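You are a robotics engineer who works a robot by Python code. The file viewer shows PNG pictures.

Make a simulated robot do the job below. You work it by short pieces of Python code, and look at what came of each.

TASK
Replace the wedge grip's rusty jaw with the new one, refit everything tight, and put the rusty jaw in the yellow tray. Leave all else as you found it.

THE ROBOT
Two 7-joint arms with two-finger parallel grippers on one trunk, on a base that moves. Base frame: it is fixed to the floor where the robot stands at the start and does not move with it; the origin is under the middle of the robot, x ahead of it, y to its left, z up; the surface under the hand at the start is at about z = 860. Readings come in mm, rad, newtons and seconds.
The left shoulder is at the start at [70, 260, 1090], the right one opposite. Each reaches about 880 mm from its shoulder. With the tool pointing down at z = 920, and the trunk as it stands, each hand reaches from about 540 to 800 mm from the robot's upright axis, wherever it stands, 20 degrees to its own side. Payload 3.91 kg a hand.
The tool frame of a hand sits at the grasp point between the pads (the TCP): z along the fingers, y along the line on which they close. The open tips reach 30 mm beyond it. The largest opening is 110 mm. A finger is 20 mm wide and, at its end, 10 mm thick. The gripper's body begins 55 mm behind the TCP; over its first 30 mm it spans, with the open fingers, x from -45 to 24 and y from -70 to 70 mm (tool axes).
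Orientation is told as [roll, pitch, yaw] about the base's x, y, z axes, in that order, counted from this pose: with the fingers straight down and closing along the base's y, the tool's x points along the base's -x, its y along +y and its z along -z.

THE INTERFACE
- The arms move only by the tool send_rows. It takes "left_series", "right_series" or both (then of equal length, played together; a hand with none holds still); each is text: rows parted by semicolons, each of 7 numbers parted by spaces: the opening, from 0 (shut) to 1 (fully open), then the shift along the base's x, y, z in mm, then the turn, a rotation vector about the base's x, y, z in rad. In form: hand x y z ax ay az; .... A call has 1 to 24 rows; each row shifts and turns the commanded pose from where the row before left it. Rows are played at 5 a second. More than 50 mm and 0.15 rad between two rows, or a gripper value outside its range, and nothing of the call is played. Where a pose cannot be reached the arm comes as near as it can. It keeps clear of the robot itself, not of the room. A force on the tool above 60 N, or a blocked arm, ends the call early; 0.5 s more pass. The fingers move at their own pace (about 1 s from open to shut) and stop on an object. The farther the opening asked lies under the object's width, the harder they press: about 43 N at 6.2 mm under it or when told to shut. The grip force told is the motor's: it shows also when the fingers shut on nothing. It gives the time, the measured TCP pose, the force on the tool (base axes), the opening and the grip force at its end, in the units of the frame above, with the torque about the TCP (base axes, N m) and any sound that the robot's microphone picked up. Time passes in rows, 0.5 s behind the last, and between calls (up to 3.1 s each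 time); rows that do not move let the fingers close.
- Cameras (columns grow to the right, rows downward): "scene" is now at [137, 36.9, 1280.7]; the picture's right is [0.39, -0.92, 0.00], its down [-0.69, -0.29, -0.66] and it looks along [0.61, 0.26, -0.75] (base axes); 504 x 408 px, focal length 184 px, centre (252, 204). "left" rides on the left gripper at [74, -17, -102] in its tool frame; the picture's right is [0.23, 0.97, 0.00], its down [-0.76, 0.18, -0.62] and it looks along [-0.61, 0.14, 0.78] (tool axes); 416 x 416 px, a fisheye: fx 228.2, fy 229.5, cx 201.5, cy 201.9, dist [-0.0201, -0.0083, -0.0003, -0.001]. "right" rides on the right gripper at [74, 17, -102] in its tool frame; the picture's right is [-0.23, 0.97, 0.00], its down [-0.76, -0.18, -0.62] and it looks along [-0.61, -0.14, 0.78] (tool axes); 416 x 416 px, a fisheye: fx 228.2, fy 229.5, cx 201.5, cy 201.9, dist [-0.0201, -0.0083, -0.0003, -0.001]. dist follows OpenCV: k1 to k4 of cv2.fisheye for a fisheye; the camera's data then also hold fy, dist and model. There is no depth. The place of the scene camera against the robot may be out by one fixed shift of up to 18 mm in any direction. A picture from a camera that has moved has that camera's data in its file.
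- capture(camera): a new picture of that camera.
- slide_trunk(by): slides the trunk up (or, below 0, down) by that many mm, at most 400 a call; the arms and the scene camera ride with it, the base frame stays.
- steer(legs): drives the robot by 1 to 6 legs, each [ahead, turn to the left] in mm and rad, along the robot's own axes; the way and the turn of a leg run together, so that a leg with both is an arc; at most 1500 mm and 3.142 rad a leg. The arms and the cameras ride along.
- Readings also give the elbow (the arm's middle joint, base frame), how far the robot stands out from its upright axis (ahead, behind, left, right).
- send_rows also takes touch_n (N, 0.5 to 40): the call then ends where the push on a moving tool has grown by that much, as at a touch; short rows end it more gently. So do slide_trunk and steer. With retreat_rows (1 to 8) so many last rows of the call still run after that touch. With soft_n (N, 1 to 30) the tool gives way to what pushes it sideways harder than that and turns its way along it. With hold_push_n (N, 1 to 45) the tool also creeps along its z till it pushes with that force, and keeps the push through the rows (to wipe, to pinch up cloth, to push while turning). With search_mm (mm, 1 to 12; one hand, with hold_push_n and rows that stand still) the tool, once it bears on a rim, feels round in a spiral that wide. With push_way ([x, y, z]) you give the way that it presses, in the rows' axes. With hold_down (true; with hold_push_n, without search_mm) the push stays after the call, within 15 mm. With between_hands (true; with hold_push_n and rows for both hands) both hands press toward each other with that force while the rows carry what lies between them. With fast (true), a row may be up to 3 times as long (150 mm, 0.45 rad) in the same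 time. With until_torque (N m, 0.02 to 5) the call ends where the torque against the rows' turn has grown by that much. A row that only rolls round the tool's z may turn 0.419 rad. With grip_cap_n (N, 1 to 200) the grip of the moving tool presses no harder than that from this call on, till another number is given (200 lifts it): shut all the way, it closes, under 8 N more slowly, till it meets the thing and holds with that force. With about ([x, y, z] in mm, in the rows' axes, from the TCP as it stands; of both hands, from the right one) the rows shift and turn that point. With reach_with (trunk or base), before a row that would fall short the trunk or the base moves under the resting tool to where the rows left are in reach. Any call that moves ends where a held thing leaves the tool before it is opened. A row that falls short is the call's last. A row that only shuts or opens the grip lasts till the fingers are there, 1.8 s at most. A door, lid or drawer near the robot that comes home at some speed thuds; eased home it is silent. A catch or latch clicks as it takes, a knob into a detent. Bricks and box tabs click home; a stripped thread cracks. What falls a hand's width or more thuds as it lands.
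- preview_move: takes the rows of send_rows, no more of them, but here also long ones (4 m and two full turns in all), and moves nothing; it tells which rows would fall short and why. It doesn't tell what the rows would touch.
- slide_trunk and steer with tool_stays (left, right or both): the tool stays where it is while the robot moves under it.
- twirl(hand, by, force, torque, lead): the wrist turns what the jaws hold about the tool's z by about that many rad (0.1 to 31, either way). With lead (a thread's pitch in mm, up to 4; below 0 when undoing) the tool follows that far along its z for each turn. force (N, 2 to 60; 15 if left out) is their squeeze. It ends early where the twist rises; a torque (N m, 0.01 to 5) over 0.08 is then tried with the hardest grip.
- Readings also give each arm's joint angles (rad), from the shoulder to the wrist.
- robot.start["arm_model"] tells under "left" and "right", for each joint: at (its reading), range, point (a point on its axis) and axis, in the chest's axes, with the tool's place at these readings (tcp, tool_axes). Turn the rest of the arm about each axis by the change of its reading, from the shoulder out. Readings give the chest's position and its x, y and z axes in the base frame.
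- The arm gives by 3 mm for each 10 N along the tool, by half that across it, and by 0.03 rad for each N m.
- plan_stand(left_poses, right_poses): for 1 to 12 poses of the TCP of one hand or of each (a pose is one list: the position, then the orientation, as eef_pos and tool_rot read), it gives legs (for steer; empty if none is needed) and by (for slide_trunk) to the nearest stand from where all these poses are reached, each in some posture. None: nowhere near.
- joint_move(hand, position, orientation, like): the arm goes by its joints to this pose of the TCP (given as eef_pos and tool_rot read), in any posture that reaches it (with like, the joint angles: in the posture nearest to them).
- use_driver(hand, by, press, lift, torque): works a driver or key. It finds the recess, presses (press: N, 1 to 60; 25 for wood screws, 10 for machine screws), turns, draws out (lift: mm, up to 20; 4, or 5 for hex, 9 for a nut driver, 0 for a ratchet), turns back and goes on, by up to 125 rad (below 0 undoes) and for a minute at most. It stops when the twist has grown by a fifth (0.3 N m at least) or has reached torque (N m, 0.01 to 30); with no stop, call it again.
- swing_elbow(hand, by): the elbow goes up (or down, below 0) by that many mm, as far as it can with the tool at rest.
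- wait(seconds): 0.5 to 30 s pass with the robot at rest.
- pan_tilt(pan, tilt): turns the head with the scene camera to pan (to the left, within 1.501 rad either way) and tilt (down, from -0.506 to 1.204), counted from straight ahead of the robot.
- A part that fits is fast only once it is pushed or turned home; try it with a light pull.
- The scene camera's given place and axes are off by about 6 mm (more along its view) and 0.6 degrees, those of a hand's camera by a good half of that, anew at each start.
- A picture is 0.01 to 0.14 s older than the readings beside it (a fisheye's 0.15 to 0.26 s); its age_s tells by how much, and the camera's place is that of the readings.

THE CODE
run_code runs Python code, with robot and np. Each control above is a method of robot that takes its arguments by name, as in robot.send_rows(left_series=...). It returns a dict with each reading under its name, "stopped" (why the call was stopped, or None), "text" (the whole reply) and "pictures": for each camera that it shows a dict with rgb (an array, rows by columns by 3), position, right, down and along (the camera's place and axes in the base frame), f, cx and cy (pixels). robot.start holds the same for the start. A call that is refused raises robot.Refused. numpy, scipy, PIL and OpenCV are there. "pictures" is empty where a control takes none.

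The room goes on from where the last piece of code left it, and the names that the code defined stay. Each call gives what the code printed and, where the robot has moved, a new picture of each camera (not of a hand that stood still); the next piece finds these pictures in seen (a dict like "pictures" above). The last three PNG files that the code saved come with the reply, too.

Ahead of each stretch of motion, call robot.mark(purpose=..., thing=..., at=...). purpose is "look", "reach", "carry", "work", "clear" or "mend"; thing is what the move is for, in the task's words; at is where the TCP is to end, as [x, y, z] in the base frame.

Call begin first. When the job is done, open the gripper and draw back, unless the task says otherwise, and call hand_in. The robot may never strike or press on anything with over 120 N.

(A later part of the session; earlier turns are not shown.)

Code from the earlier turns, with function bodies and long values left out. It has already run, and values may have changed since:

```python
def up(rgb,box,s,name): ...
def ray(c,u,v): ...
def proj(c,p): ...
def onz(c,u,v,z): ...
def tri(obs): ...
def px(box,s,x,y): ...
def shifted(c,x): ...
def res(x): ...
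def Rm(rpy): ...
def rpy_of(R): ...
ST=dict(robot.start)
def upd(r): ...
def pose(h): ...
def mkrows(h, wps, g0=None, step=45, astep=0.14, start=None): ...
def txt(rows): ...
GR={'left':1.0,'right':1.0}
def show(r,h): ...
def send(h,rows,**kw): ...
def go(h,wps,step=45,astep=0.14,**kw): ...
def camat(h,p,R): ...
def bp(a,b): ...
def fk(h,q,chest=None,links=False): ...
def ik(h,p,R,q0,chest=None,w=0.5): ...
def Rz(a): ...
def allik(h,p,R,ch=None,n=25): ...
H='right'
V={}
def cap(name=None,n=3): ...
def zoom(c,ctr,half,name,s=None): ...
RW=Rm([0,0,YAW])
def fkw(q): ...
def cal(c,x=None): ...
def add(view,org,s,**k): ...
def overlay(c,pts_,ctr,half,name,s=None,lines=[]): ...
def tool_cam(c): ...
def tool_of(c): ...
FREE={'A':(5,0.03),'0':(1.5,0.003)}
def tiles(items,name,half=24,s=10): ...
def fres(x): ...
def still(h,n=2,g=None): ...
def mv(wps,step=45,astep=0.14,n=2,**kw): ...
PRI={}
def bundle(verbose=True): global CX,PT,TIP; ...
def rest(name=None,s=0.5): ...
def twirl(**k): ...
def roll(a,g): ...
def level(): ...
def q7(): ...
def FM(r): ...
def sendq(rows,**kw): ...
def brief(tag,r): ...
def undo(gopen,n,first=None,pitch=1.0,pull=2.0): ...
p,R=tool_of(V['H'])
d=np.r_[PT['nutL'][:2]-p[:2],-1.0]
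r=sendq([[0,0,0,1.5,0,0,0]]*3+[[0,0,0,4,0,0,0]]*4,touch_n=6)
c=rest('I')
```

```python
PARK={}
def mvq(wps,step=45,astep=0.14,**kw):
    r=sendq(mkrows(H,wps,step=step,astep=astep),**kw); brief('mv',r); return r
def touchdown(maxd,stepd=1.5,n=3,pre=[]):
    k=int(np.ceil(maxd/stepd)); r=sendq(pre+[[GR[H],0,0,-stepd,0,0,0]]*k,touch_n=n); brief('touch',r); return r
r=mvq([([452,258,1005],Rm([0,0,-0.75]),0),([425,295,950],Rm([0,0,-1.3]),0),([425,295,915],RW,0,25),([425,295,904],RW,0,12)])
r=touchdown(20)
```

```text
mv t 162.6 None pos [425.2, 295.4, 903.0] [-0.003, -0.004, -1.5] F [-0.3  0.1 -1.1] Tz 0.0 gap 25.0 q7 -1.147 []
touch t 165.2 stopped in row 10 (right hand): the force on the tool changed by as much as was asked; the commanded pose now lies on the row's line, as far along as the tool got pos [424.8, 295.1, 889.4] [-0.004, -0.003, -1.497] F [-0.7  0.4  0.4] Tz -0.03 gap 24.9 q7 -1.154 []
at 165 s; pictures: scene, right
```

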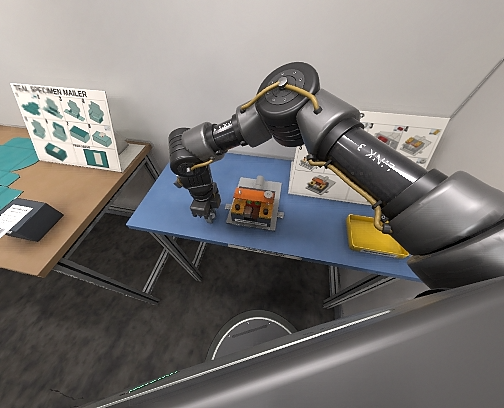

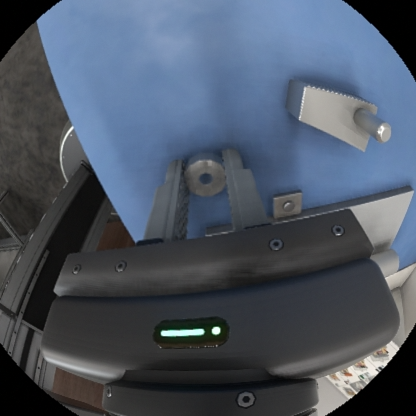

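```python
robot.mark(purpose='clear',thing='left thumb nut',at=[425,295,930])
r=sendq([[0.33,0,0,0,0,0,0]]); brief('open',r)
c=rest('J'); PARK['nutL']=tool_of(c)[0]
zoom(c,(205,180),50,'a.png'); zoom(c,(338,120),62,'b.png')
```

```text
open t 165.7 None pos [425.0, 295.4, 889.3] [-0.004, -0.003, -1.497] F [-0.17 -0.17  0.43] Tz -0.03 gap 36.2 q7 -1.154 []
right t 166.2 stop None pos [424.9, 295.4, 889.3] rot [-0.002, -0.003, -1.497] F [-0.1, 0.7, 0.3] T [0.0, -0.03, 0.01] gap 36.2 gf 0.1 {'left_mean force': [-0.27, 0.19, -0.26], 'right_mean force': [0.3, -0.2, 0.02]}
cam-tool [425.43 295.02 890.28] fk [425.54 295.55 891.87]
a.png origin (155, 130) scale 10
b.png origin (276, 58) scale 8
at 166 s; pictures: scene, right, a.png, b.png
```

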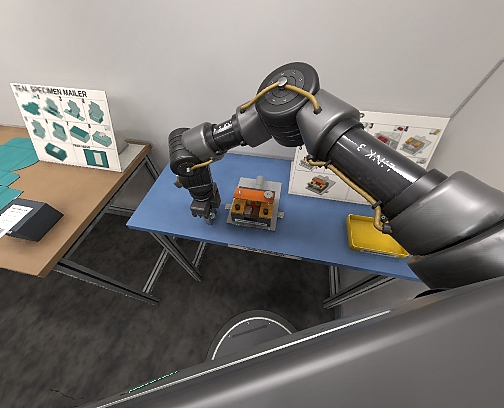

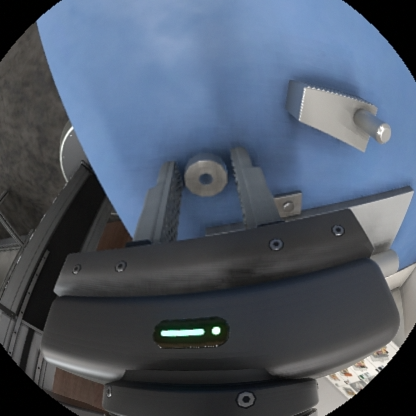

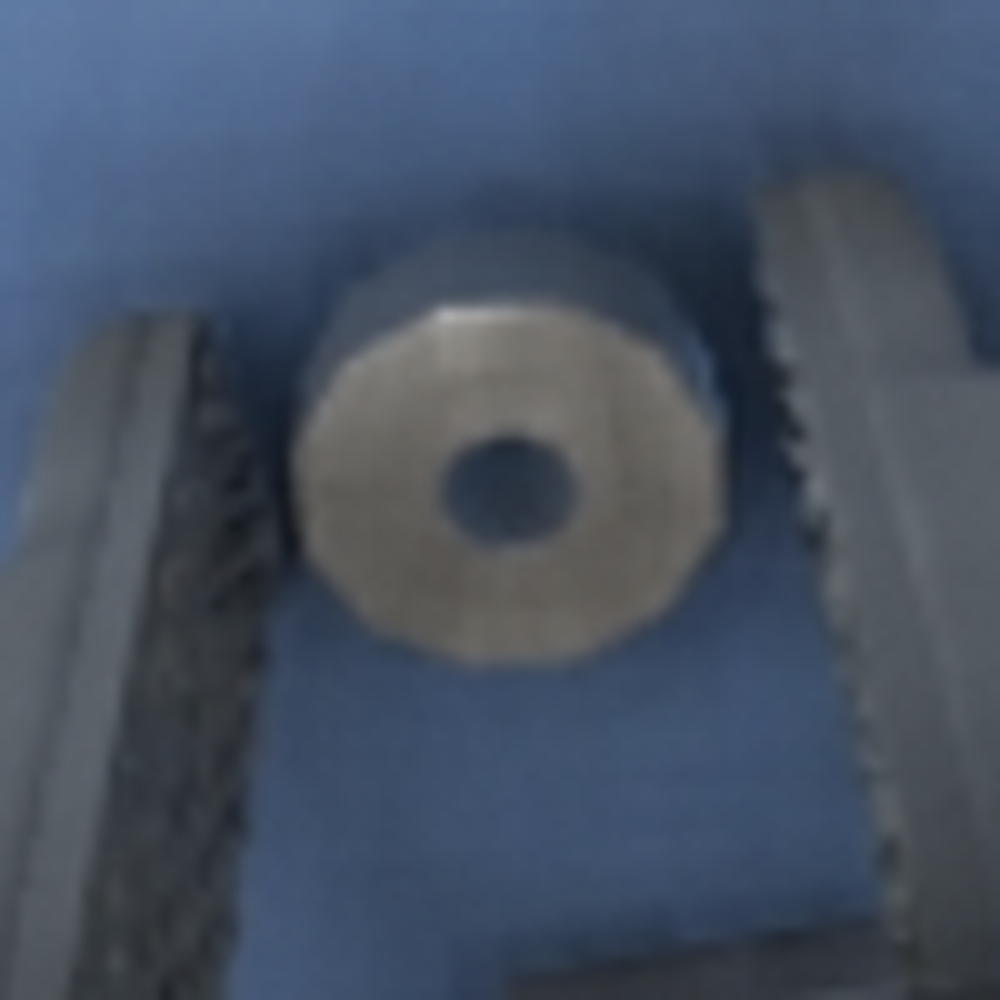

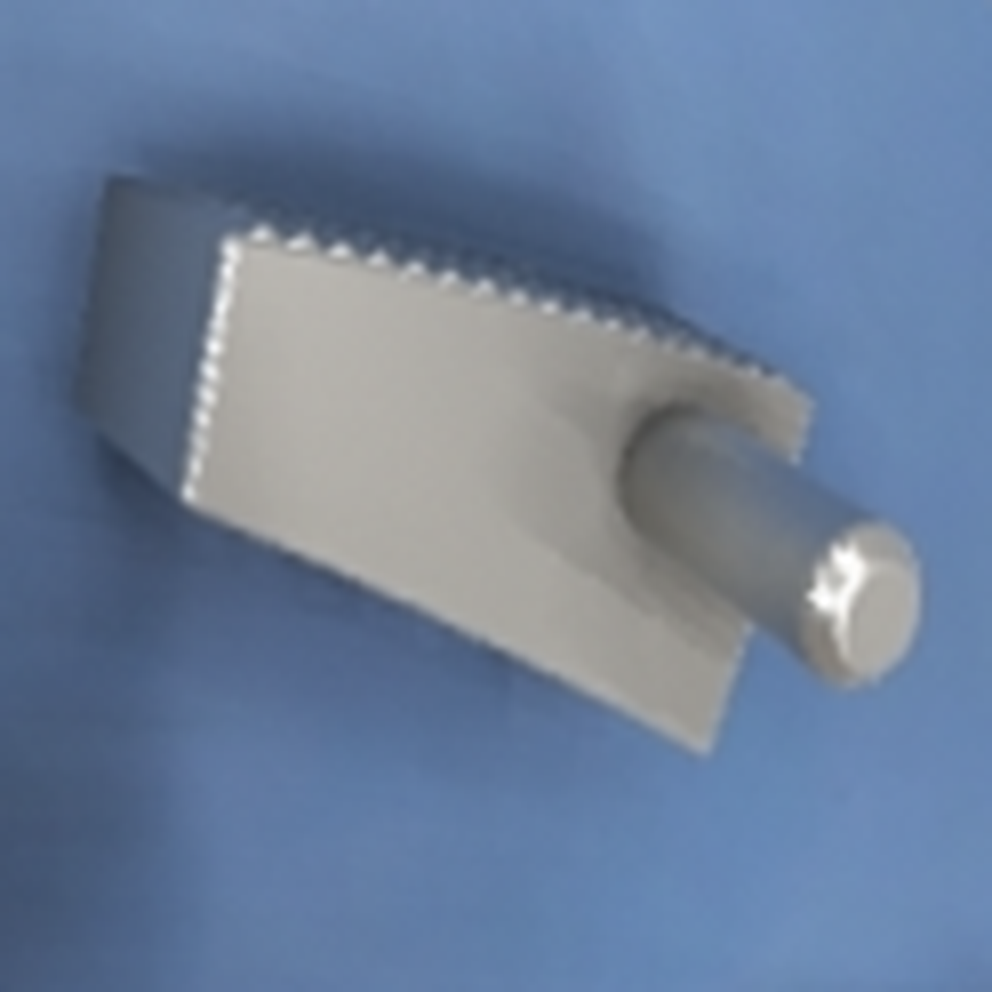

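```python
add('J',(276,58),8,jN2=(228,240),jN1=(186,498),jW1=(705,755),jW2=(815,405),jPin=(882,618))
robot.mark(purpose='reach',thing='right thumb nut',at=[494.8,113.9,984.5])
def ywps(lst,g): return [(p,Rm([0,0,y]),g) for p,y in lst]
r=mvq(ywps([([425,295,940],-1.65),([435,280,1000],-2.2),([470,190,1020],-3.3),([494,122,1015],-4.3),([494.8,113.9,1000],-4.7)],0.33),astep=0.148)
c=rest('K'); overlay(c,[PT[k] for k in PT],(200,120),110,'a.png',5)
```

```text
mv t 171.4 None pos [495.9, 112.8, 999.0] [0.001, 0.001, 1.577] F [ 0.6 -0.9 -0.6] Tz -0.01 gap 36.3 q7 2.061 []
right t 171.9 stop None pos [495.7, 113.1, 999.1] rot [-0.001, -0.001, 1.583] F [0.6, 0.8, 0.5] T [0.03, 0.0, 0.04] gap 36.3 gf 0.0 {'left_mean force': [0.1, 0.28, 0.03], 'right_mean force': [-0.12, -0.04, 0.02]}
cam-tool [494.57 114.73 999.28] fk [ 494.72  112.96 1000.21]
a.png origin (90, 10) scale 5
at 172 s; pictures: scene, right, a.png
```

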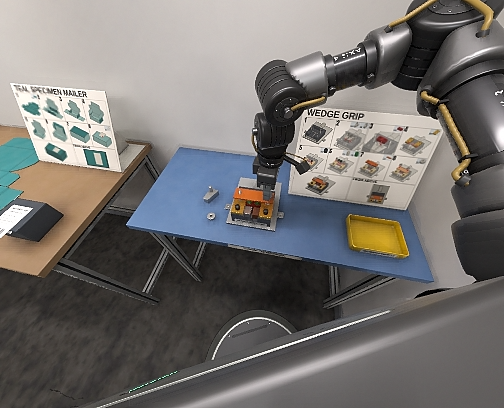

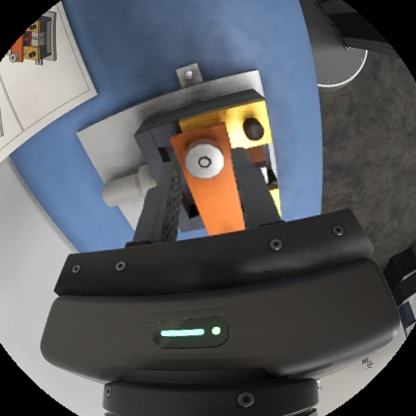

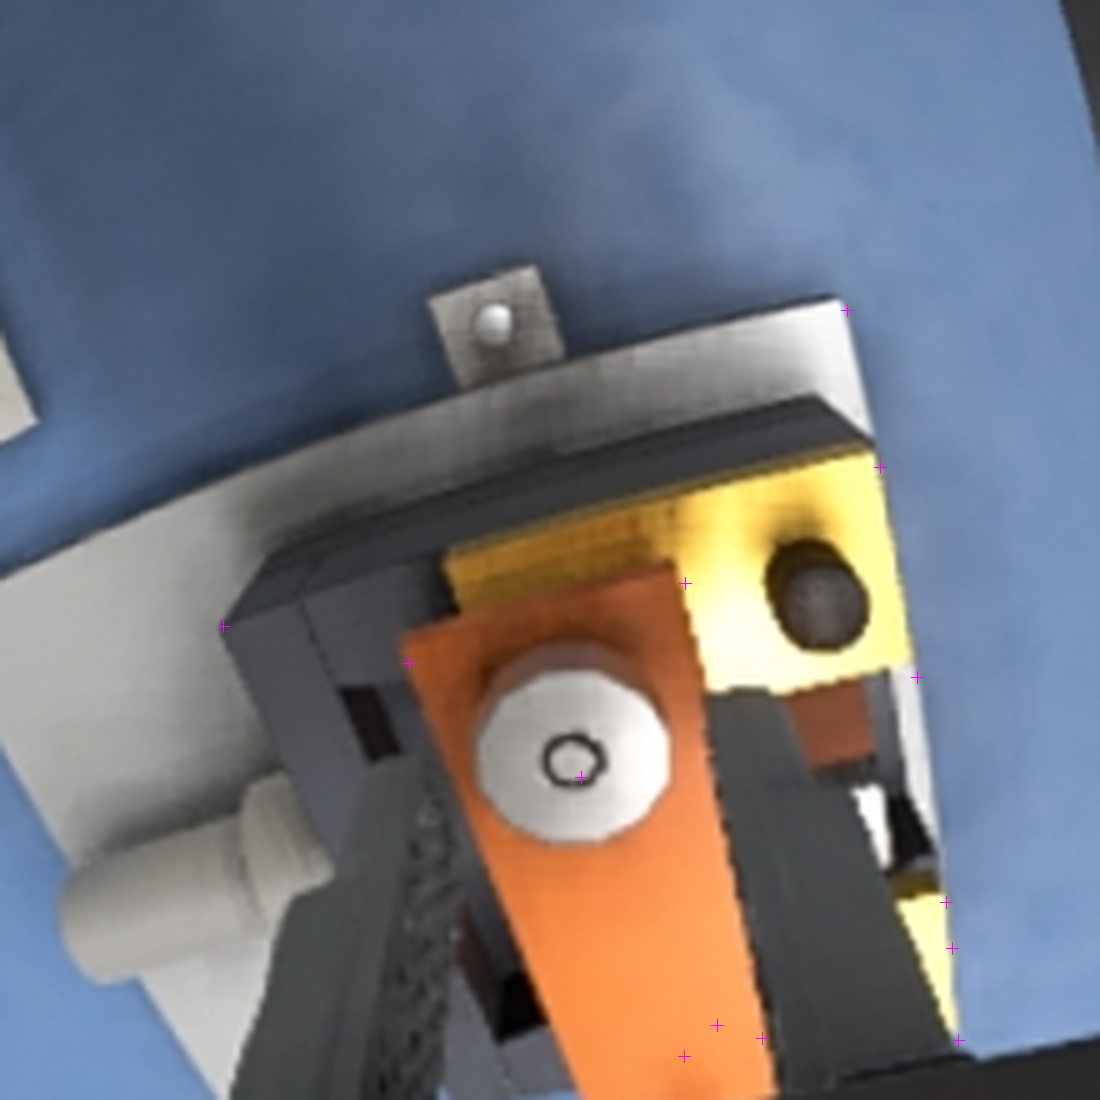

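```python
add('K',(90,10),5,nutR=(574,760),barBR=(402,645),barFR=(674,571),plateFR=(840,298),yRFO=(876,452),yRFI=(912,665),bodyBR=(219,622),yLFI=(943,895),capR=(823,605),yRBO=(445,561))
add('G',(60,-20),5,capR=(1070,294),capL=(997,892))
add('D',(145,120),8,capL=(72,372))
PRI[('nutL',2)]=(965.5,0.7)
s=bundle()
```

```text
mount [ 0.15 -2.18 -1.75] [ 0.06  0.12 -0.02] tip [ 9.54 30.05] sd [0.45 0.37 0.59] rms 0.6508896271306785
0 [ 1.26  3.41 -1.33] [-0.09 -0.03 -0.03]
A [-0.8   0.79 -0.92] [ 0.26 -0.27  0.08]
B2 [-0.09  0.36 -0.35] [0.06 0.   0.01]
C [-1.01  0.05  0.31] [-0.01 -0.03 -0.  ]
D [ 0.15 -0.11  0.27] [-0.01  0.    0.01]
G [ 0.49 -1.27 -0.11] [-0.   -0.    0.01]
J [-0.08 -0.04 -0.04] [-0.  0. -0.]
K [-0.34  0.31  0.23] [ 0.01  0.02 -0.01]
barBL [507.74 222.16 949.01] [0.34 0.5  1.02]
barBR [516.69  96.09 951.02] [0.46 0.57 1.01]
barFL [466.75 218.88 949.48] [0.35 0.42 0.67]
barFR [476.08  93.36 950.64] [0.44 0.53 0.87]
bodyBL [547.59 226.63 912.38] [0.45 0.48 0.86]
bodyBR [558.18  97.64 909.94] [0.68 0.57 1.34]
capL [445.8  199.55 934.58] [0.5  0.46 0.79]
capR [453.68 108.93 934.76] [0.49 0.53 1.15]
jN1 [480.97 329.41 880.18] [0.58 0.56 1.29]
jW1 [530.91 307.06 880.8 ] [0.75 0.63 1.1 ]
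nutL [488.2  202.85 965.48] [0.29 0.4  0.52]
nutR [495.06 112.43 965.43] [0.38 0.49 0.71]
plateBL [632.83 252.29 867.56] [1.16 0.77 1.52]
plateBR [645.46  85.76 867.72] [1.19 0.86 1.47]
plateFL [417.14 235.76 869.53] [0.54 0.54 1.19]
plateFR [429.78  69.   867.98] [0.59 0.65 1.33]
tab [484.11 253.08 864.77] [0.41 0.56 2.02]
tabB [494.92 263.64 863.95] [0.45 0.6  2.2 ]
tabF [471.94 261.74 863.73] [0.43 0.59 2.04]
yLFI [432.9  179.18 921.81] [0.4  0.43 0.74]
yLFO [430.11 217.76 921.98] [0.42 0.48 0.81]
yRFI [436.96 127.71 922.67] [0.45 0.5  0.92]
yRFO [439.63  88.62 921.92] [0.49 0.54 0.86]
res A barBL [ 0.1  -1.08]
res A yRFO [-0.26 -0.71]
res C barFL [-0.71  0.22]
res G barBR [-0.01 -0.9 ]
res G barFL [-0.96 -0.36]
at 172 s; pictures: none, as the robot has not moved
```

```python
p,R=tool_of(V['K']); d=np.array([495.1,112.3,984.7])-p
robot.mark(purpose='work',thing='right thumb nut',at=[495.1,112.3,984.7])
r=sendq([[0.33,*(d/4),0,0,-0.13]]*4+[[0,0,0,0,0,0,0]]+still(H,3,0)); brief('shut',r)
c=cap('L'); zoom(c,(205,180),50,'a.png')
T=[]
if np.abs(FM(r)).max()<12:
    for i in range(8):
        r=sendq([[0,0,0,0,0,0,0.012]]); T.append(r['right_wrist_torque'][2]); print(T[-1],r['right_tool_rot'][2],r['right_finger_gap'])
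        if len(T)>1 and abs(T[-1])<max(np.abs(T))-0.08: break
```

```text
shut t 174.2 None pos [495.4, 112.2, 985.3] [0.0, 0.001, 1.062] F [ 0.84 -0.76  1.18] Tz -0.08 gap 26.1 q7 2.566 []
a.png origin (155, 130) scale 10
-0.03 1.07 26.0
0.0 1.081 26.0
0.03 1.101 26.3
0.0 1.108 26.0
0.03 1.117 25.9
0.04 1.137 25.9
0.05 1.148 25.8
0.11 1.159 25.5
at 178 s; pictures: scene, right, a.png
```

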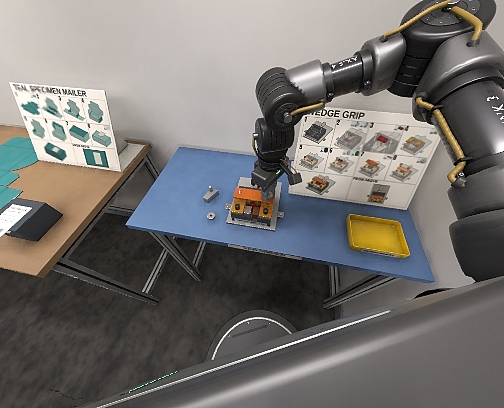

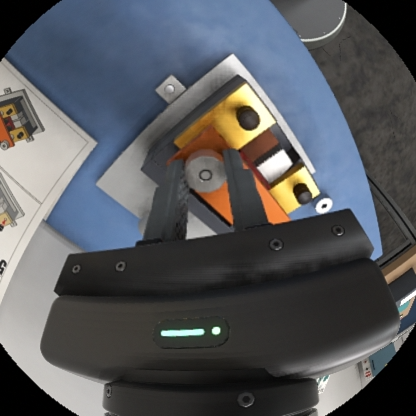

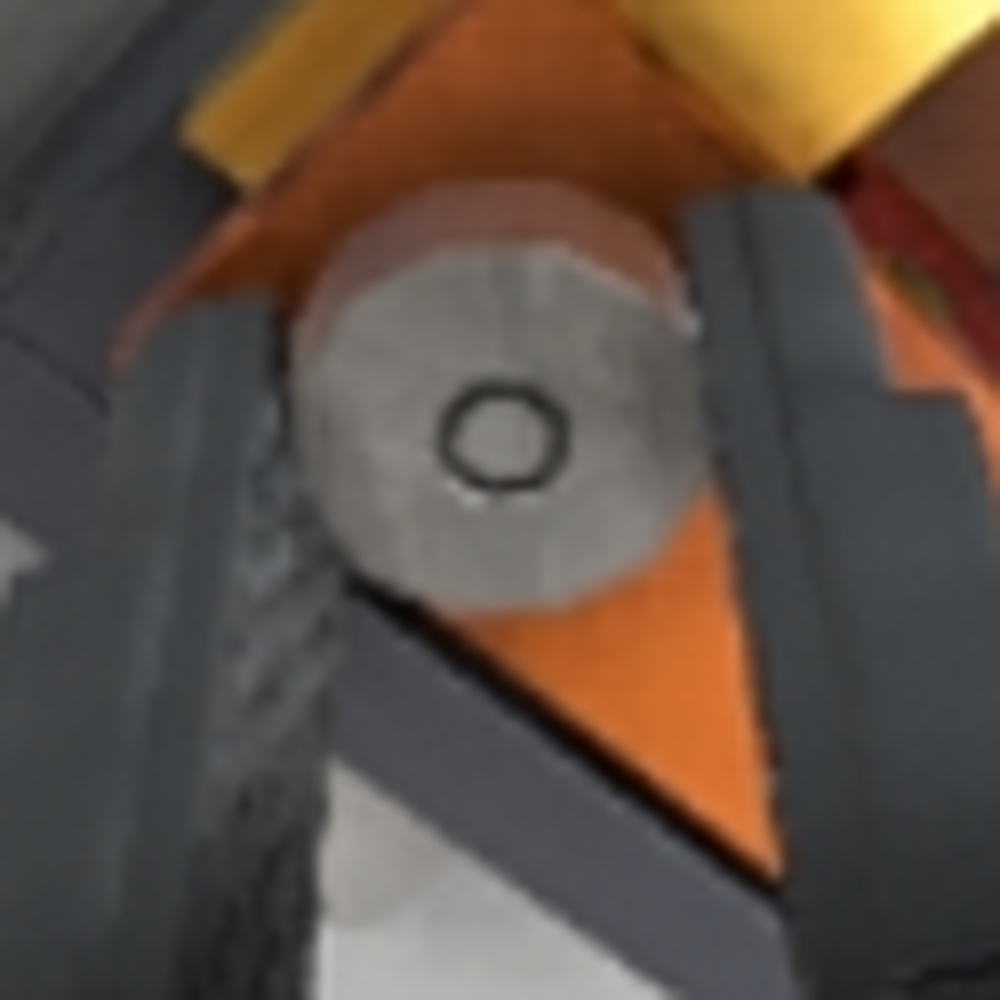

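```python
def toolpx(x,y,z,c=None):
    c=c or V['L']; p,R=tool_of(c); return proj(cal(c),p+R@np.array([x,y,z]))
def intool(c,uv,z):
    p,R=tool_of(c); o,d=ray(cal(c),*uv); o=R.T@(o-p); d=R.T@d; return o+d*(z-o[2])/d[2]
print(toolpx(0,0,18),toolpx(0,0,20),intool(V['L'],px((155,130),10,503,438),19.7),intool(V['J'],px((155,130),10,510,490),18))
for i in range(12):
    r=sendq([[0,0,0,0,0,0,0.03]]); T.append(r['right_wrist_torque'][2]); print(T[-1],r['right_tool_rot'][2],r['right_finger_gap'],r['right_wrist_force'])
    if min(T)<-0.12 and T[-1]>min(T)+0.07: break
```

```text
[205.22 176.03] [205.18 174.36] [ 1.   -0.03 19.7 ] [-1.82 -0.22 18.  ]
0.12 1.19 25.3 [0.0, -2.1, -0.1]
-0.05 1.212 25.2 [1.2, 0.0, -3.8]
-0.13 1.245 24.9 [-0.7, -3.2, -0.3]
-0.1 1.275 24.9 [-0.9, -0.9, 0.3]
-0.12 1.299 24.9 [0.2, -2.9, -2.6]
-0.1 1.331 24.9 [-1.5, -2.4, -3.0]
-0.1 1.367 24.9 [-1.4, -3.5, -2.3]
-0.09 1.397 24.9 [-0.8, -3.0, -0.4]
-0.08 1.423 24.9 [1.0, -3.1, -0.6]
-0.1 1.455 24.9 [-0.5, -3.0, -0.2]
-0.05 1.485 24.9 [2.0, -2.4, -0.1]
at 183 s; pictures: scene, right
```

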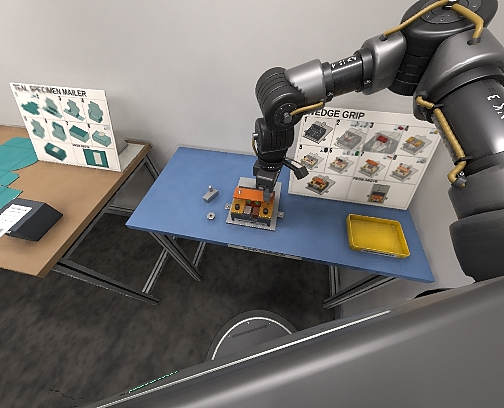

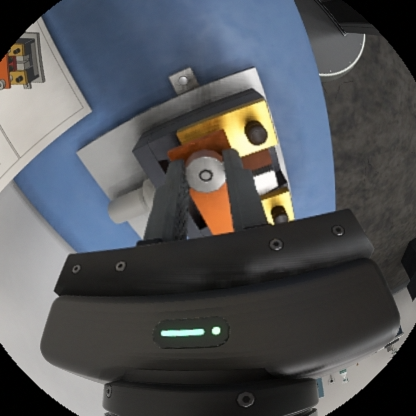

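```python
r=sendq([[0,0,-0.6,2.0,0,0,0]]+roll(-(q7()+2.6),0)+still(H,3,0)); brief(' turn',r)
if FM(r)[2]<-1.5 and np.abs(FM(r)).max()<15: print(undo(0.33,3))
```

```text
turn t 186.6 None pos [494.6, 111.4, 987.2] [0.002, 0.004, -0.049] F [-1.1  -0.94 -3.28] Tz 0.01 gap 24.8 q7 -2.543 []
shut t 191.9 None pos [495.1, 111.9, 988.8] [-0.001, 0.004, 1.09] F [ 0.58 -0.34  0.17] Tz -0.03 gap 26.5 q7 2.548 []
 turn t 195.4 None pos [495.3, 111.6, 988.6] [-0.002, -0.001, 0.015] F [ 2.77 -0.02  0.64] Tz -0.03 gap 26.5 q7 -2.599 []
free?
at 195 s; pictures: scene, right
```

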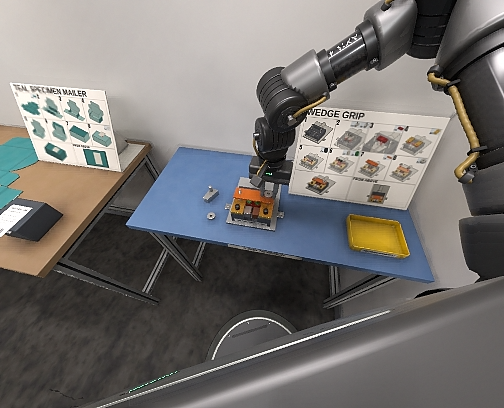

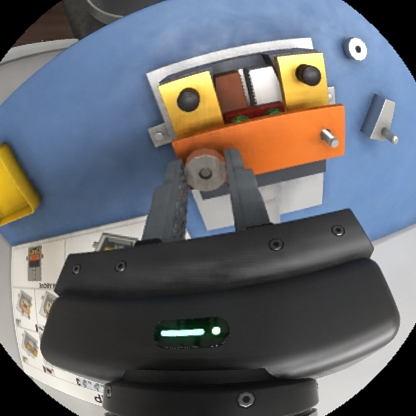

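```python
r=sendq([[0,0,0,1.5,0,0,0]]+still(H,3,0)); brief('pull',r)
c=rest('M'); overlay(c,[PT[k] for k in PT],(280,110),130,'a.png',4)
```

```text
pull t 196.3 None pos [495.3, 111.6, 988.6] [-0.002, -0.001, 0.013] F [ 2.19  0.97 -1.77] Tz 0.03 gap 26.5 q7 -2.597 []
right t 196.8 stop None pos [495.3, 111.6, 988.6] rot [-0.001, 0.0, 0.011] F [2.6, 1.2, -1.5] T [0.0, -0.03, 0.03] gap 26.5 gf 42.8 {'left_mean force': [-0.2, 0.01, -0.28], 'right_mean force': [2.11, 0.66, -1.99]}
cam-tool [496.21 112.4  989.28] fk [496.38 112.55 989.82]
a.png origin (150, -20) scale 4
at 197 s; pictures: scene, a.png
```

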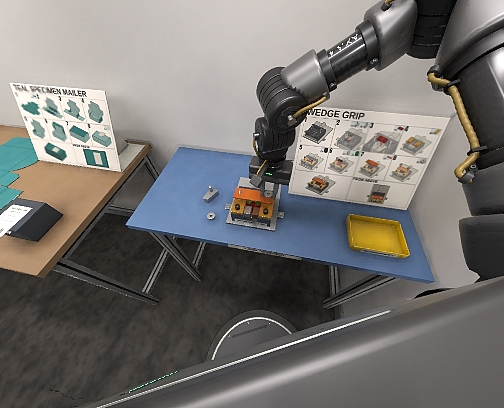

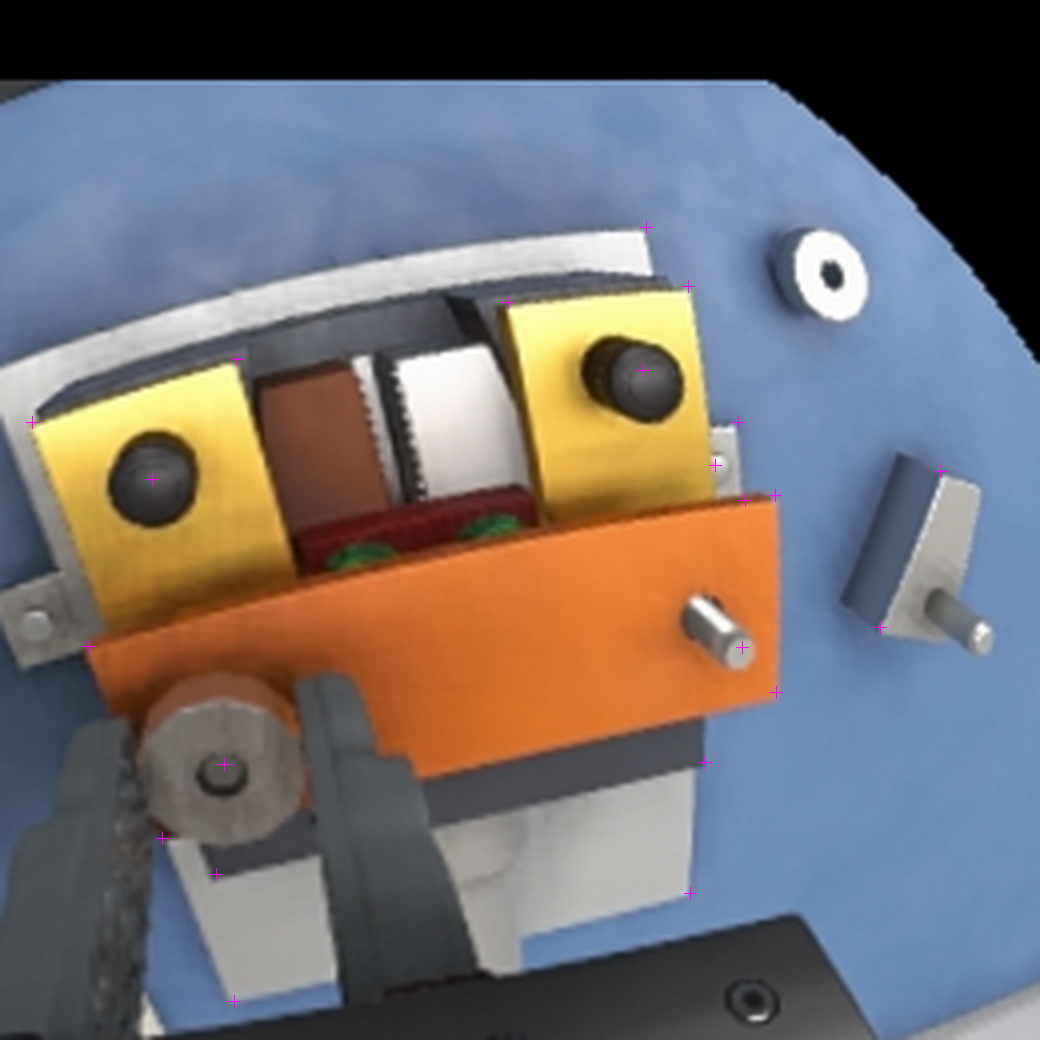

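```python
add('M',(150,-20),4,nutL=(738,652),barFR=(89,649),barFL=(777,501),barBL=(778,700),plateFL=(645,231),plateBL=(690,895),plateBR=(232,1001),bodyBL=(704,766),bodyBR=(215,877),yLFI=(508,306),yLFO=(689,291),yRFO=(33,425),yRFI=(238,364),capR=(152,481),capL=(649,384),jN1=(943,474),jN2=(980,487),jW1=(881,630),jPin=(982,638),pkL=(831,274))
print(undo(0.33,5,first=[0.3,0.2,-4.0,0,0,0],pull=3.5))
```

```text
shut t 201.4 None pos [495.0, 110.0, 986.2] [-0.001, 0.001, 1.1] F [ 1.54 -1.01  0.34] Tz 0.02 gap 25.9 q7 2.543 []
 turn t 204.9 None pos [493.7, 112.6, 988.3] [0.0, 0.004, 0.017] F [-2.05  0.04 -5.45] Tz 0.0 gap 25.1 q7 -2.608 []
shut t 210.1 None pos [495.0, 111.9, 987.7] [0.0, 0.002, 1.085] F [ 0.68  0.37 -0.36] Tz -0.07 gap 26.9 q7 2.546 []
 turn t 213.6 None pos [495.8, 111.9, 987.7] [-0.001, -0.002, 0.012] F [ 1.5  -0.3  -7.41] Tz -0.03 gap 26.9 q7 -2.594 []
shut t 219.2 None pos [495.3, 111.7, 989.2] [0.0, 0.0, 1.092] F [ 0.31 -0.47  0.41] Tz -0.04 gap 26.5 q7 2.543 []
 turn t 222.8 None pos [495.4, 111.6, 990.9] [0.002, 0.002, 0.015] F [ 0.1  -0.37 -0.56] Tz -0.01 gap 26.4 q7 -2.595 []
free?
at 223 s; pictures: scene
```

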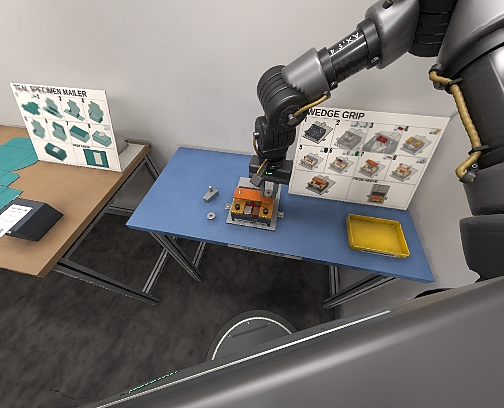

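```python
robot.mark(purpose='carry',thing='right thumb nut',at=[450,-5,890])
r=sendq([[0,0,0,2,0,0,0]]*2+[[0,0,0,5,0,0,0]]*3,touch_n=6); brief('lift',r)
if not r['stopped']:
    Y0=Rm([0,0,0.0])
    r=mvq([([475,60,1008],Y0,0,30),([450,-5,955],Y0,0),([450,-5,915],Y0,0,25),([450,-5,899],Y0,0,10)])
    r=touchdown(15)
th=0.52; ch=np.array([0,0,1231.])
for x in (380,420,460,500,540):
    o=[]
    for y in (-130,-90,-50,-10,300,340,380,420):
        q,e_,mg=ik('right',Rz(-th)@np.array([x,y,890.]),Rm([0,0,-1.5-th]),np.array([1.8,0.1,-2,1.7,-1.1,0.2,-1.2]),ch); o.append('%d:%d/%.2f'%(y,e_,mg))
    print(x,o)
```

```text
lift t 224.3 None pos [494.1, 111.1, 1010.3] [0.002, 0.002, 0.015] F [0.2 0.6 0.6] Tz -0.01 gap 26.4 q7 -2.592 []
mv t 226.3 None pos [450.5, -4.7, 897.8] [-0.002, 0.002, 0.002] F [ 0.   0.4 -1.3] Tz 0.0 gap 26.4 q7 -2.552 []
touch t 228.2 stopped in row 7 (right hand): the force on the tool changed by as much as was asked; the commanded pose now lies on the row's line, as far along as the tool got pos [450.5, -4.5, 892.5] [-0.002, 0.002, 0.002] F [ 0.1 -0.3  0.5] Tz 0.01 gap 26.4 q7 -2.562 []
380 ['-130:26/0.00', '-90:16/0.00', '-50:1/0.00', '-10:0/0.06', '300:0/0.16', '340:0/0.05', '380:12/0.00', '420:36/0.00']
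420 ['-130:2/0.00', '-90:0/0.02', '-50:0/0.08', '-10:0/0.16', '300:0/0.19', '340:0/0.06', '380:13/0.00', '420:37/0.00']
460 ['-130:0/0.10', '-90:0/0.14', '-50:0/0.20', '-10:0/0.27', '300:0/0.21', '340:0/0.06', '380:15/0.00', '420:39/0.00']
500 ['-130:0/0.24', '-90:0/0.28', '-50:0/0.32', '-10:0/0.34', '300:0/0.21', '340:0/0.03', '380:19/0.00', '420:43/0.00']
540 ['-130:0/0.27', '-90:0/0.30', '-50:0/0.32', '-10:0/0.34', '300:0/0.18', '340:1/0.00', '380:24/0.00', '420:48/0.00']
at 228 s; pictures: scene, right
```

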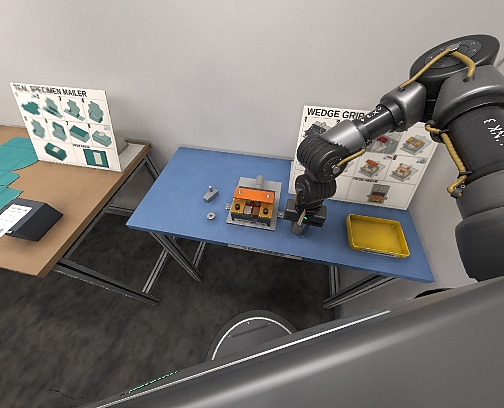

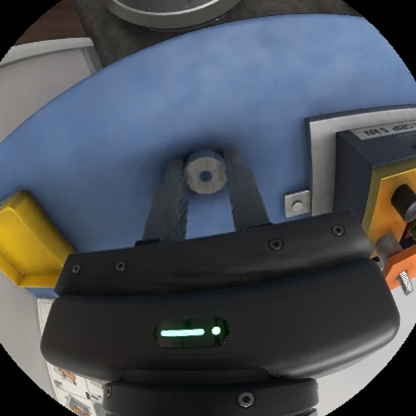

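```python
robot.mark(purpose='clear',thing='right thumb nut',at=[450,-5,940])
r=sendq([[0.33,0,0,0,0,0,0]]); c=rest('N'); PARK['nutR']=tool_of(c)[0]; zoom(c,(205,180),50,'a.png')
s=bundle()
YAW=-1.496; RW=Rm([0,0,YAW])
BC=(PT['nutL']+PT['nutR'])/2; print(BC)
robot.mark(purpose='reach',thing='orange bar',at=[BC[0],BC[1],975])
r=mvq([([450,-5,945],Y0,0.33),([458,30,1005],Rm([0,0,-0.35]),0.4),([487,140,1018],Rm([0,0,-1.2]),0.48),([BC[0],BC[1],998],RW,0.48)])
c=rest('O'); overlay(c,[PT[k] for k in PT],(200,120),110,'b.png',5)
```

```text
right t 229.3 stop None pos [450.6, -4.4, 892.3] rot [-0.002, 0.002, 0.002] F [-0.4, -0.5, 0.5] T [0.01, -0.01, -0.02] gap 36.4 gf 0.0 {'left_mean force': [0.13, 0.61, -0.14], 'right_mean force': [-0.44, -0.28, -0.47]}
cam-tool [453.14  -3.1  891.72] fk [451.04  -4.65 891.84]
a.png origin (155, 130) scale 10
mount [ 0.31 -2.17 -1.8 ] [ 0.07  0.09 -0.06] tip [ 9.56 30.05] sd [0.41 0.34 0.57] rms 0.686362326454093
0 [ 1.43  3.21 -1.24] [-0.08  0.01 -0.08]
A [-0.6   0.71 -0.77] [ 0.32 -0.24  0.1 ]
B2 [ 0.01  0.33 -0.35] [ 0.07 -0.    0.  ]
C [-0.86  0.    0.35] [ 0.01 -0.01 -0.01]
D [ 0.33 -0.24  0.23] [-0.01 -0.    0.01]
G [ 0.65 -1.17 -0.07] [-0.    0.01 -0.02]
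J [-0.1  -0.11 -0.14] [-0.    0.01 -0.01]
K [-0.19  0.29  0.23] [ 0.01  0.01 -0.01]
M [-0.52  0.22  0.08] [-0.   -0.02  0.09]
barBL [507.89 222.44 949.94] [0.33 0.4  0.68]
barBR [516.87  96.08 950.96] [0.43 0.49 1.  ]
barFL [466.91 218.97 949.78] [0.32 0.39 0.6 ]
barFR [476.16  93.33 950.43] [0.38 0.41 0.76]
bodyBL [547.73 226.7  912.46] [0.43 0.43 0.77]
bodyBR [558.38  97.66 909.94] [0.63 0.45 1.13]
capL [446.72 199.87 935.81] [0.47 0.46 0.8 ]
capR [453.65 108.92 934.35] [0.38 0.39 0.88]
jN1 [480.72 329.67 880.75] [0.49 0.48 0.9 ]
jN2 [483.62 347.81 881.2 ] [0.58 0.51 1.01]
jPin [523.48 331.16 906.07] [0.83 0.56 0.88]
jW1 [530.65 307.36 881.14] [0.57 0.52 0.85]
nutL [488.36 202.8  965.47] [0.28 0.37 0.51]
nutR [495.22 112.41 965.43] [0.35 0.39 0.7 ]
plateBL [632.88 252.45 867.68] [1.07 0.71 1.35]
plateBR [645.86  85.57 867.24] [1.11 0.74 1.39]
plateFL [417.15 235.68 869.27] [0.44 0.52 0.97]
plateFR [429.89  68.96 867.85] [0.54 0.55 1.26]
tab [484.19 253.14 865.1 ] [0.41 0.52 1.99]
tabB [494.99 263.7  864.32] [0.44 0.56 2.13]
tabF [472.02 261.79 864.02] [0.43 0.56 1.99]
yLFI [432.97 179.1  921.8 ] [0.34 0.38 0.68]
yLFO [430.24 217.76 922.1 ] [0.35 0.45 0.7 ]
yRFI [437.13 127.7  922.72] [0.38 0.39 0.84]
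yRFO [439.74  88.62 921.85] [0.42 0.43 0.8 ]
res A barBL [ 0.48 -0.85]
res A yRFO [-0.23 -0.79]
res B2 barBL [0.05 0.73]
res C barFL [-0.75  0.23]
res G barBR [-0.01 -0.93]
res G barFL [-0.99 -0.19]
res G capL [-1.06  0.78]
res M capL [-0.28 -0.9 ]
res M jPin [0.19 0.75]
[491.79 157.6  965.45]
mv t 232.9 None pos [491.9, 156.4, 997.8] [0.002, -0.004, -1.494] F [-0.5  0.2  0.1] Tz 0.0 gap 53.2 q7 -1.152 []
right t 233.4 stop None pos [492.0, 156.7, 997.7] rot [0.006, -0.002, -1.496] F [-0.2, -0.4, -0.8] T [-0.01, 0.02, -0.01] gap 53.2 gf 0.0 {'left_mean force': [-0.07, -0.05, -0.28], 'right_mean force': [0.18, -0.42, -0.62]}
cam-tool [492.6  157.16 997.82] fk [491.81 156.69 998.13]
b.png origin (90, 10) scale 5
at 233 s; pictures: scene, right, a.png, b.png
```

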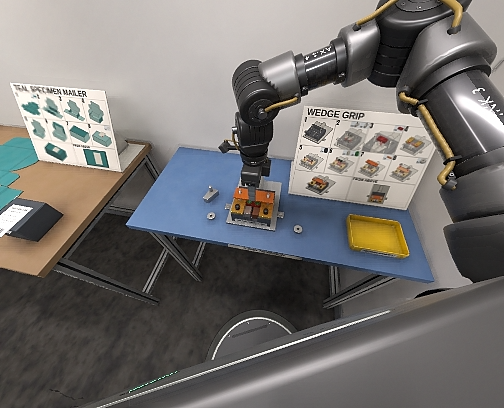

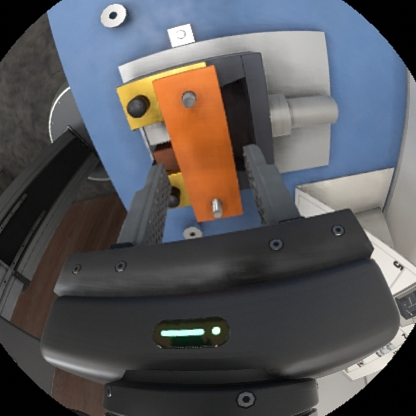

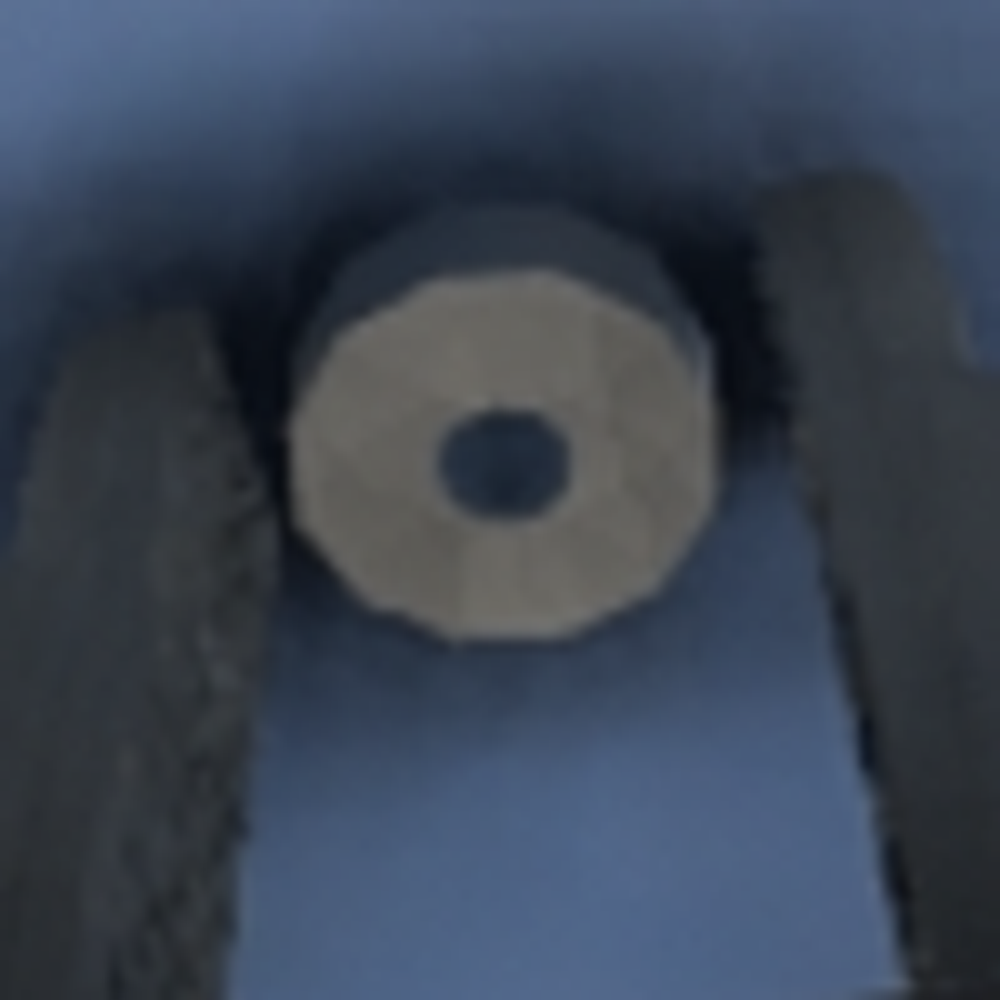

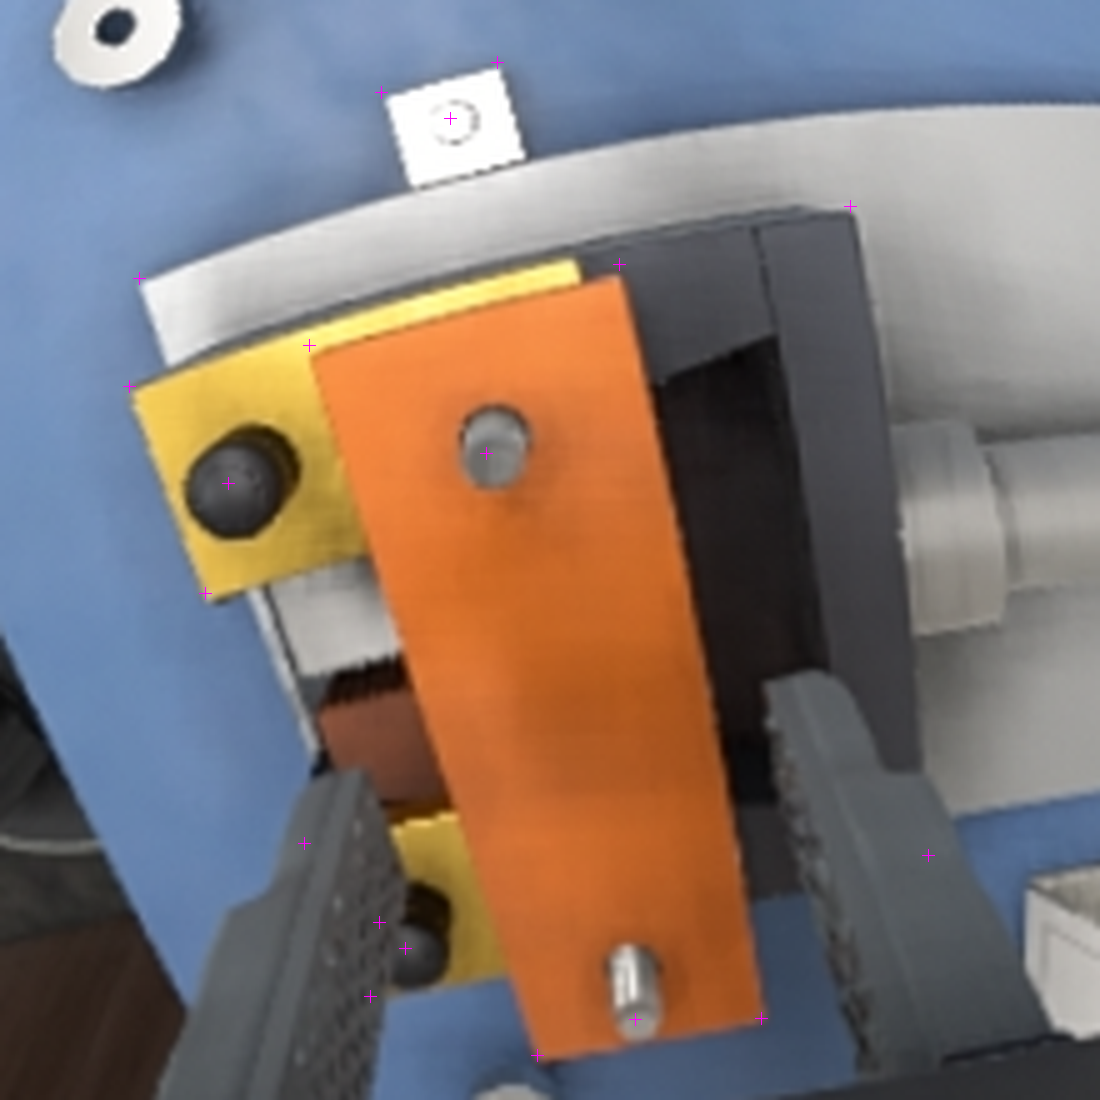

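```python
add('O',(90,10),5,nutL=(493,459),nutR=(638,1017),barFL=(310,356),barBL=(621,276),barBR=(764,1022),barFR=(540,1061),plateFL=(141,283),bodyBL=(853,211),yLFO=(131,392),yLFI=(210,601),tab=(455,122),tabF=(385,97),tabB=(500,66),pkL=(115,26),capL=(230,490))
r=mvq([([BC[0],BC[1]+0.3,975.8],RW,0.48,8)])
r=sendq([[0,0,0,0,0,0,0]]+still(H,3,0)); brief('shut',r)
c=rest('P'); zoom(c,(200,150),110,'a.png',5)
```

```text
mv t 234.5 None pos [491.6, 159.8, 976.3] [-0.002, -0.006, -1.496] F [0.5 0.  0.5] Tz 0.0 gap 53.2 q7 -1.159 []
shut t 235.7 None pos [491.9, 159.8, 976.2] [-0.003, 0.003, -1.495] F [-0.07 -0.02  0.36] Tz 0.03 gap 40.7 q7 -1.161 []
right t 236.2 stop None pos [491.9, 159.8, 976.2] rot [-0.003, 0.003, -1.495] F [-0.1, -0.9, -0.1] T [0.03, 0.01, 0.04] gap 40.7 gf 42.5 {'left_mean force': [-0.1, 0.12, 0.36], 'right_mean force': [-0.06, -0.49, 0.35]}
cam-tool [491.62 158.02 976.33] fk [491.33 158.7  977.58]
a.png origin (90, 40) scale 5
at 236 s; pictures: scene, right, a.png
```

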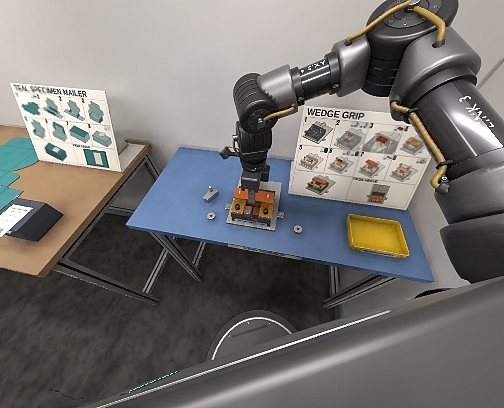

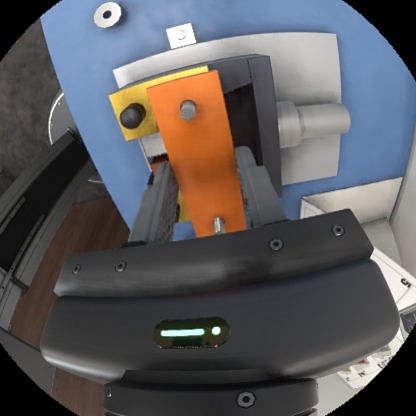

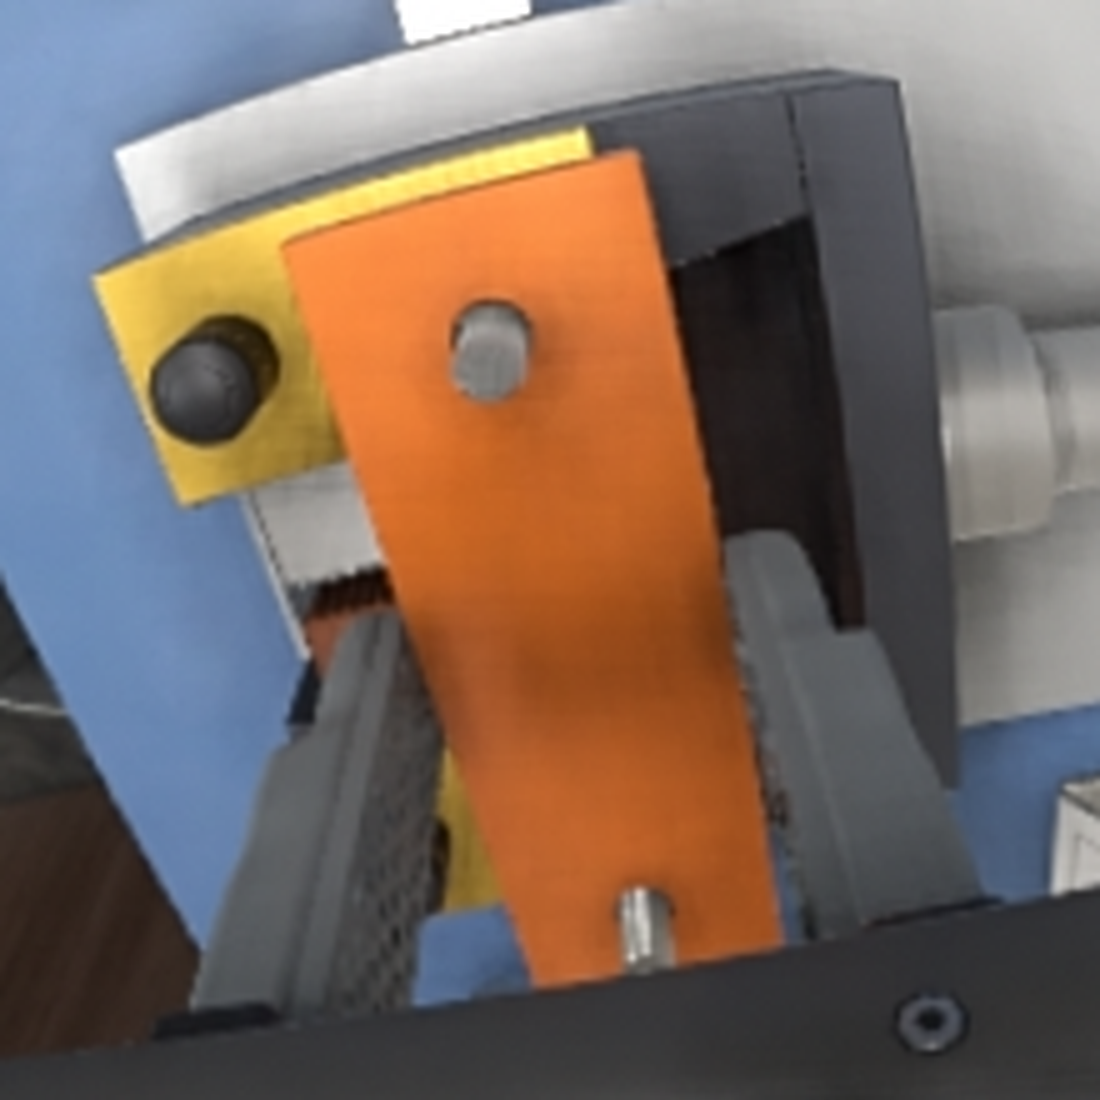

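```python
GRIP={'bar':tool_of(V['P'])}
robot.mark(purpose='carry',thing='orange bar',at=[553,-55,890])
r=sendq([[0,0,0,2,0,0,0]]*2+[[0,0,0,4,0,0,0]]*6,touch_n=7); brief('lift',r)
if not r['stopped']:
    c=rest('Q'); zoom(c,(200,150),110,'a.png',5)
```

```text
lift t 238.4 None pos [491.4, 158.8, 1003.7] [-0.003, 0.001, -1.495] F [ 0.4 -0.3 -0.1] Tz 0.03 gap 40.7 q7 -1.155 []
right t 238.9 stop None pos [491.6, 158.7, 1003.5] rot [-0.003, 0.001, -1.495] F [0.7, 1.7, -0.4] T [0.02, 0.01, 0.03] gap 40.7 gf 42.7 {'left_mean force': [-0.02, -0.27, 0.09], 'right_mean force': [0.14, 0.11, -0.84]}
cam-tool [ 491.07  157.98 1003.29] fk [ 491.68  157.86 1003.84]
a.png origin (90, 40) scale 5
at 239 s; pictures: scene, right, a.png
```

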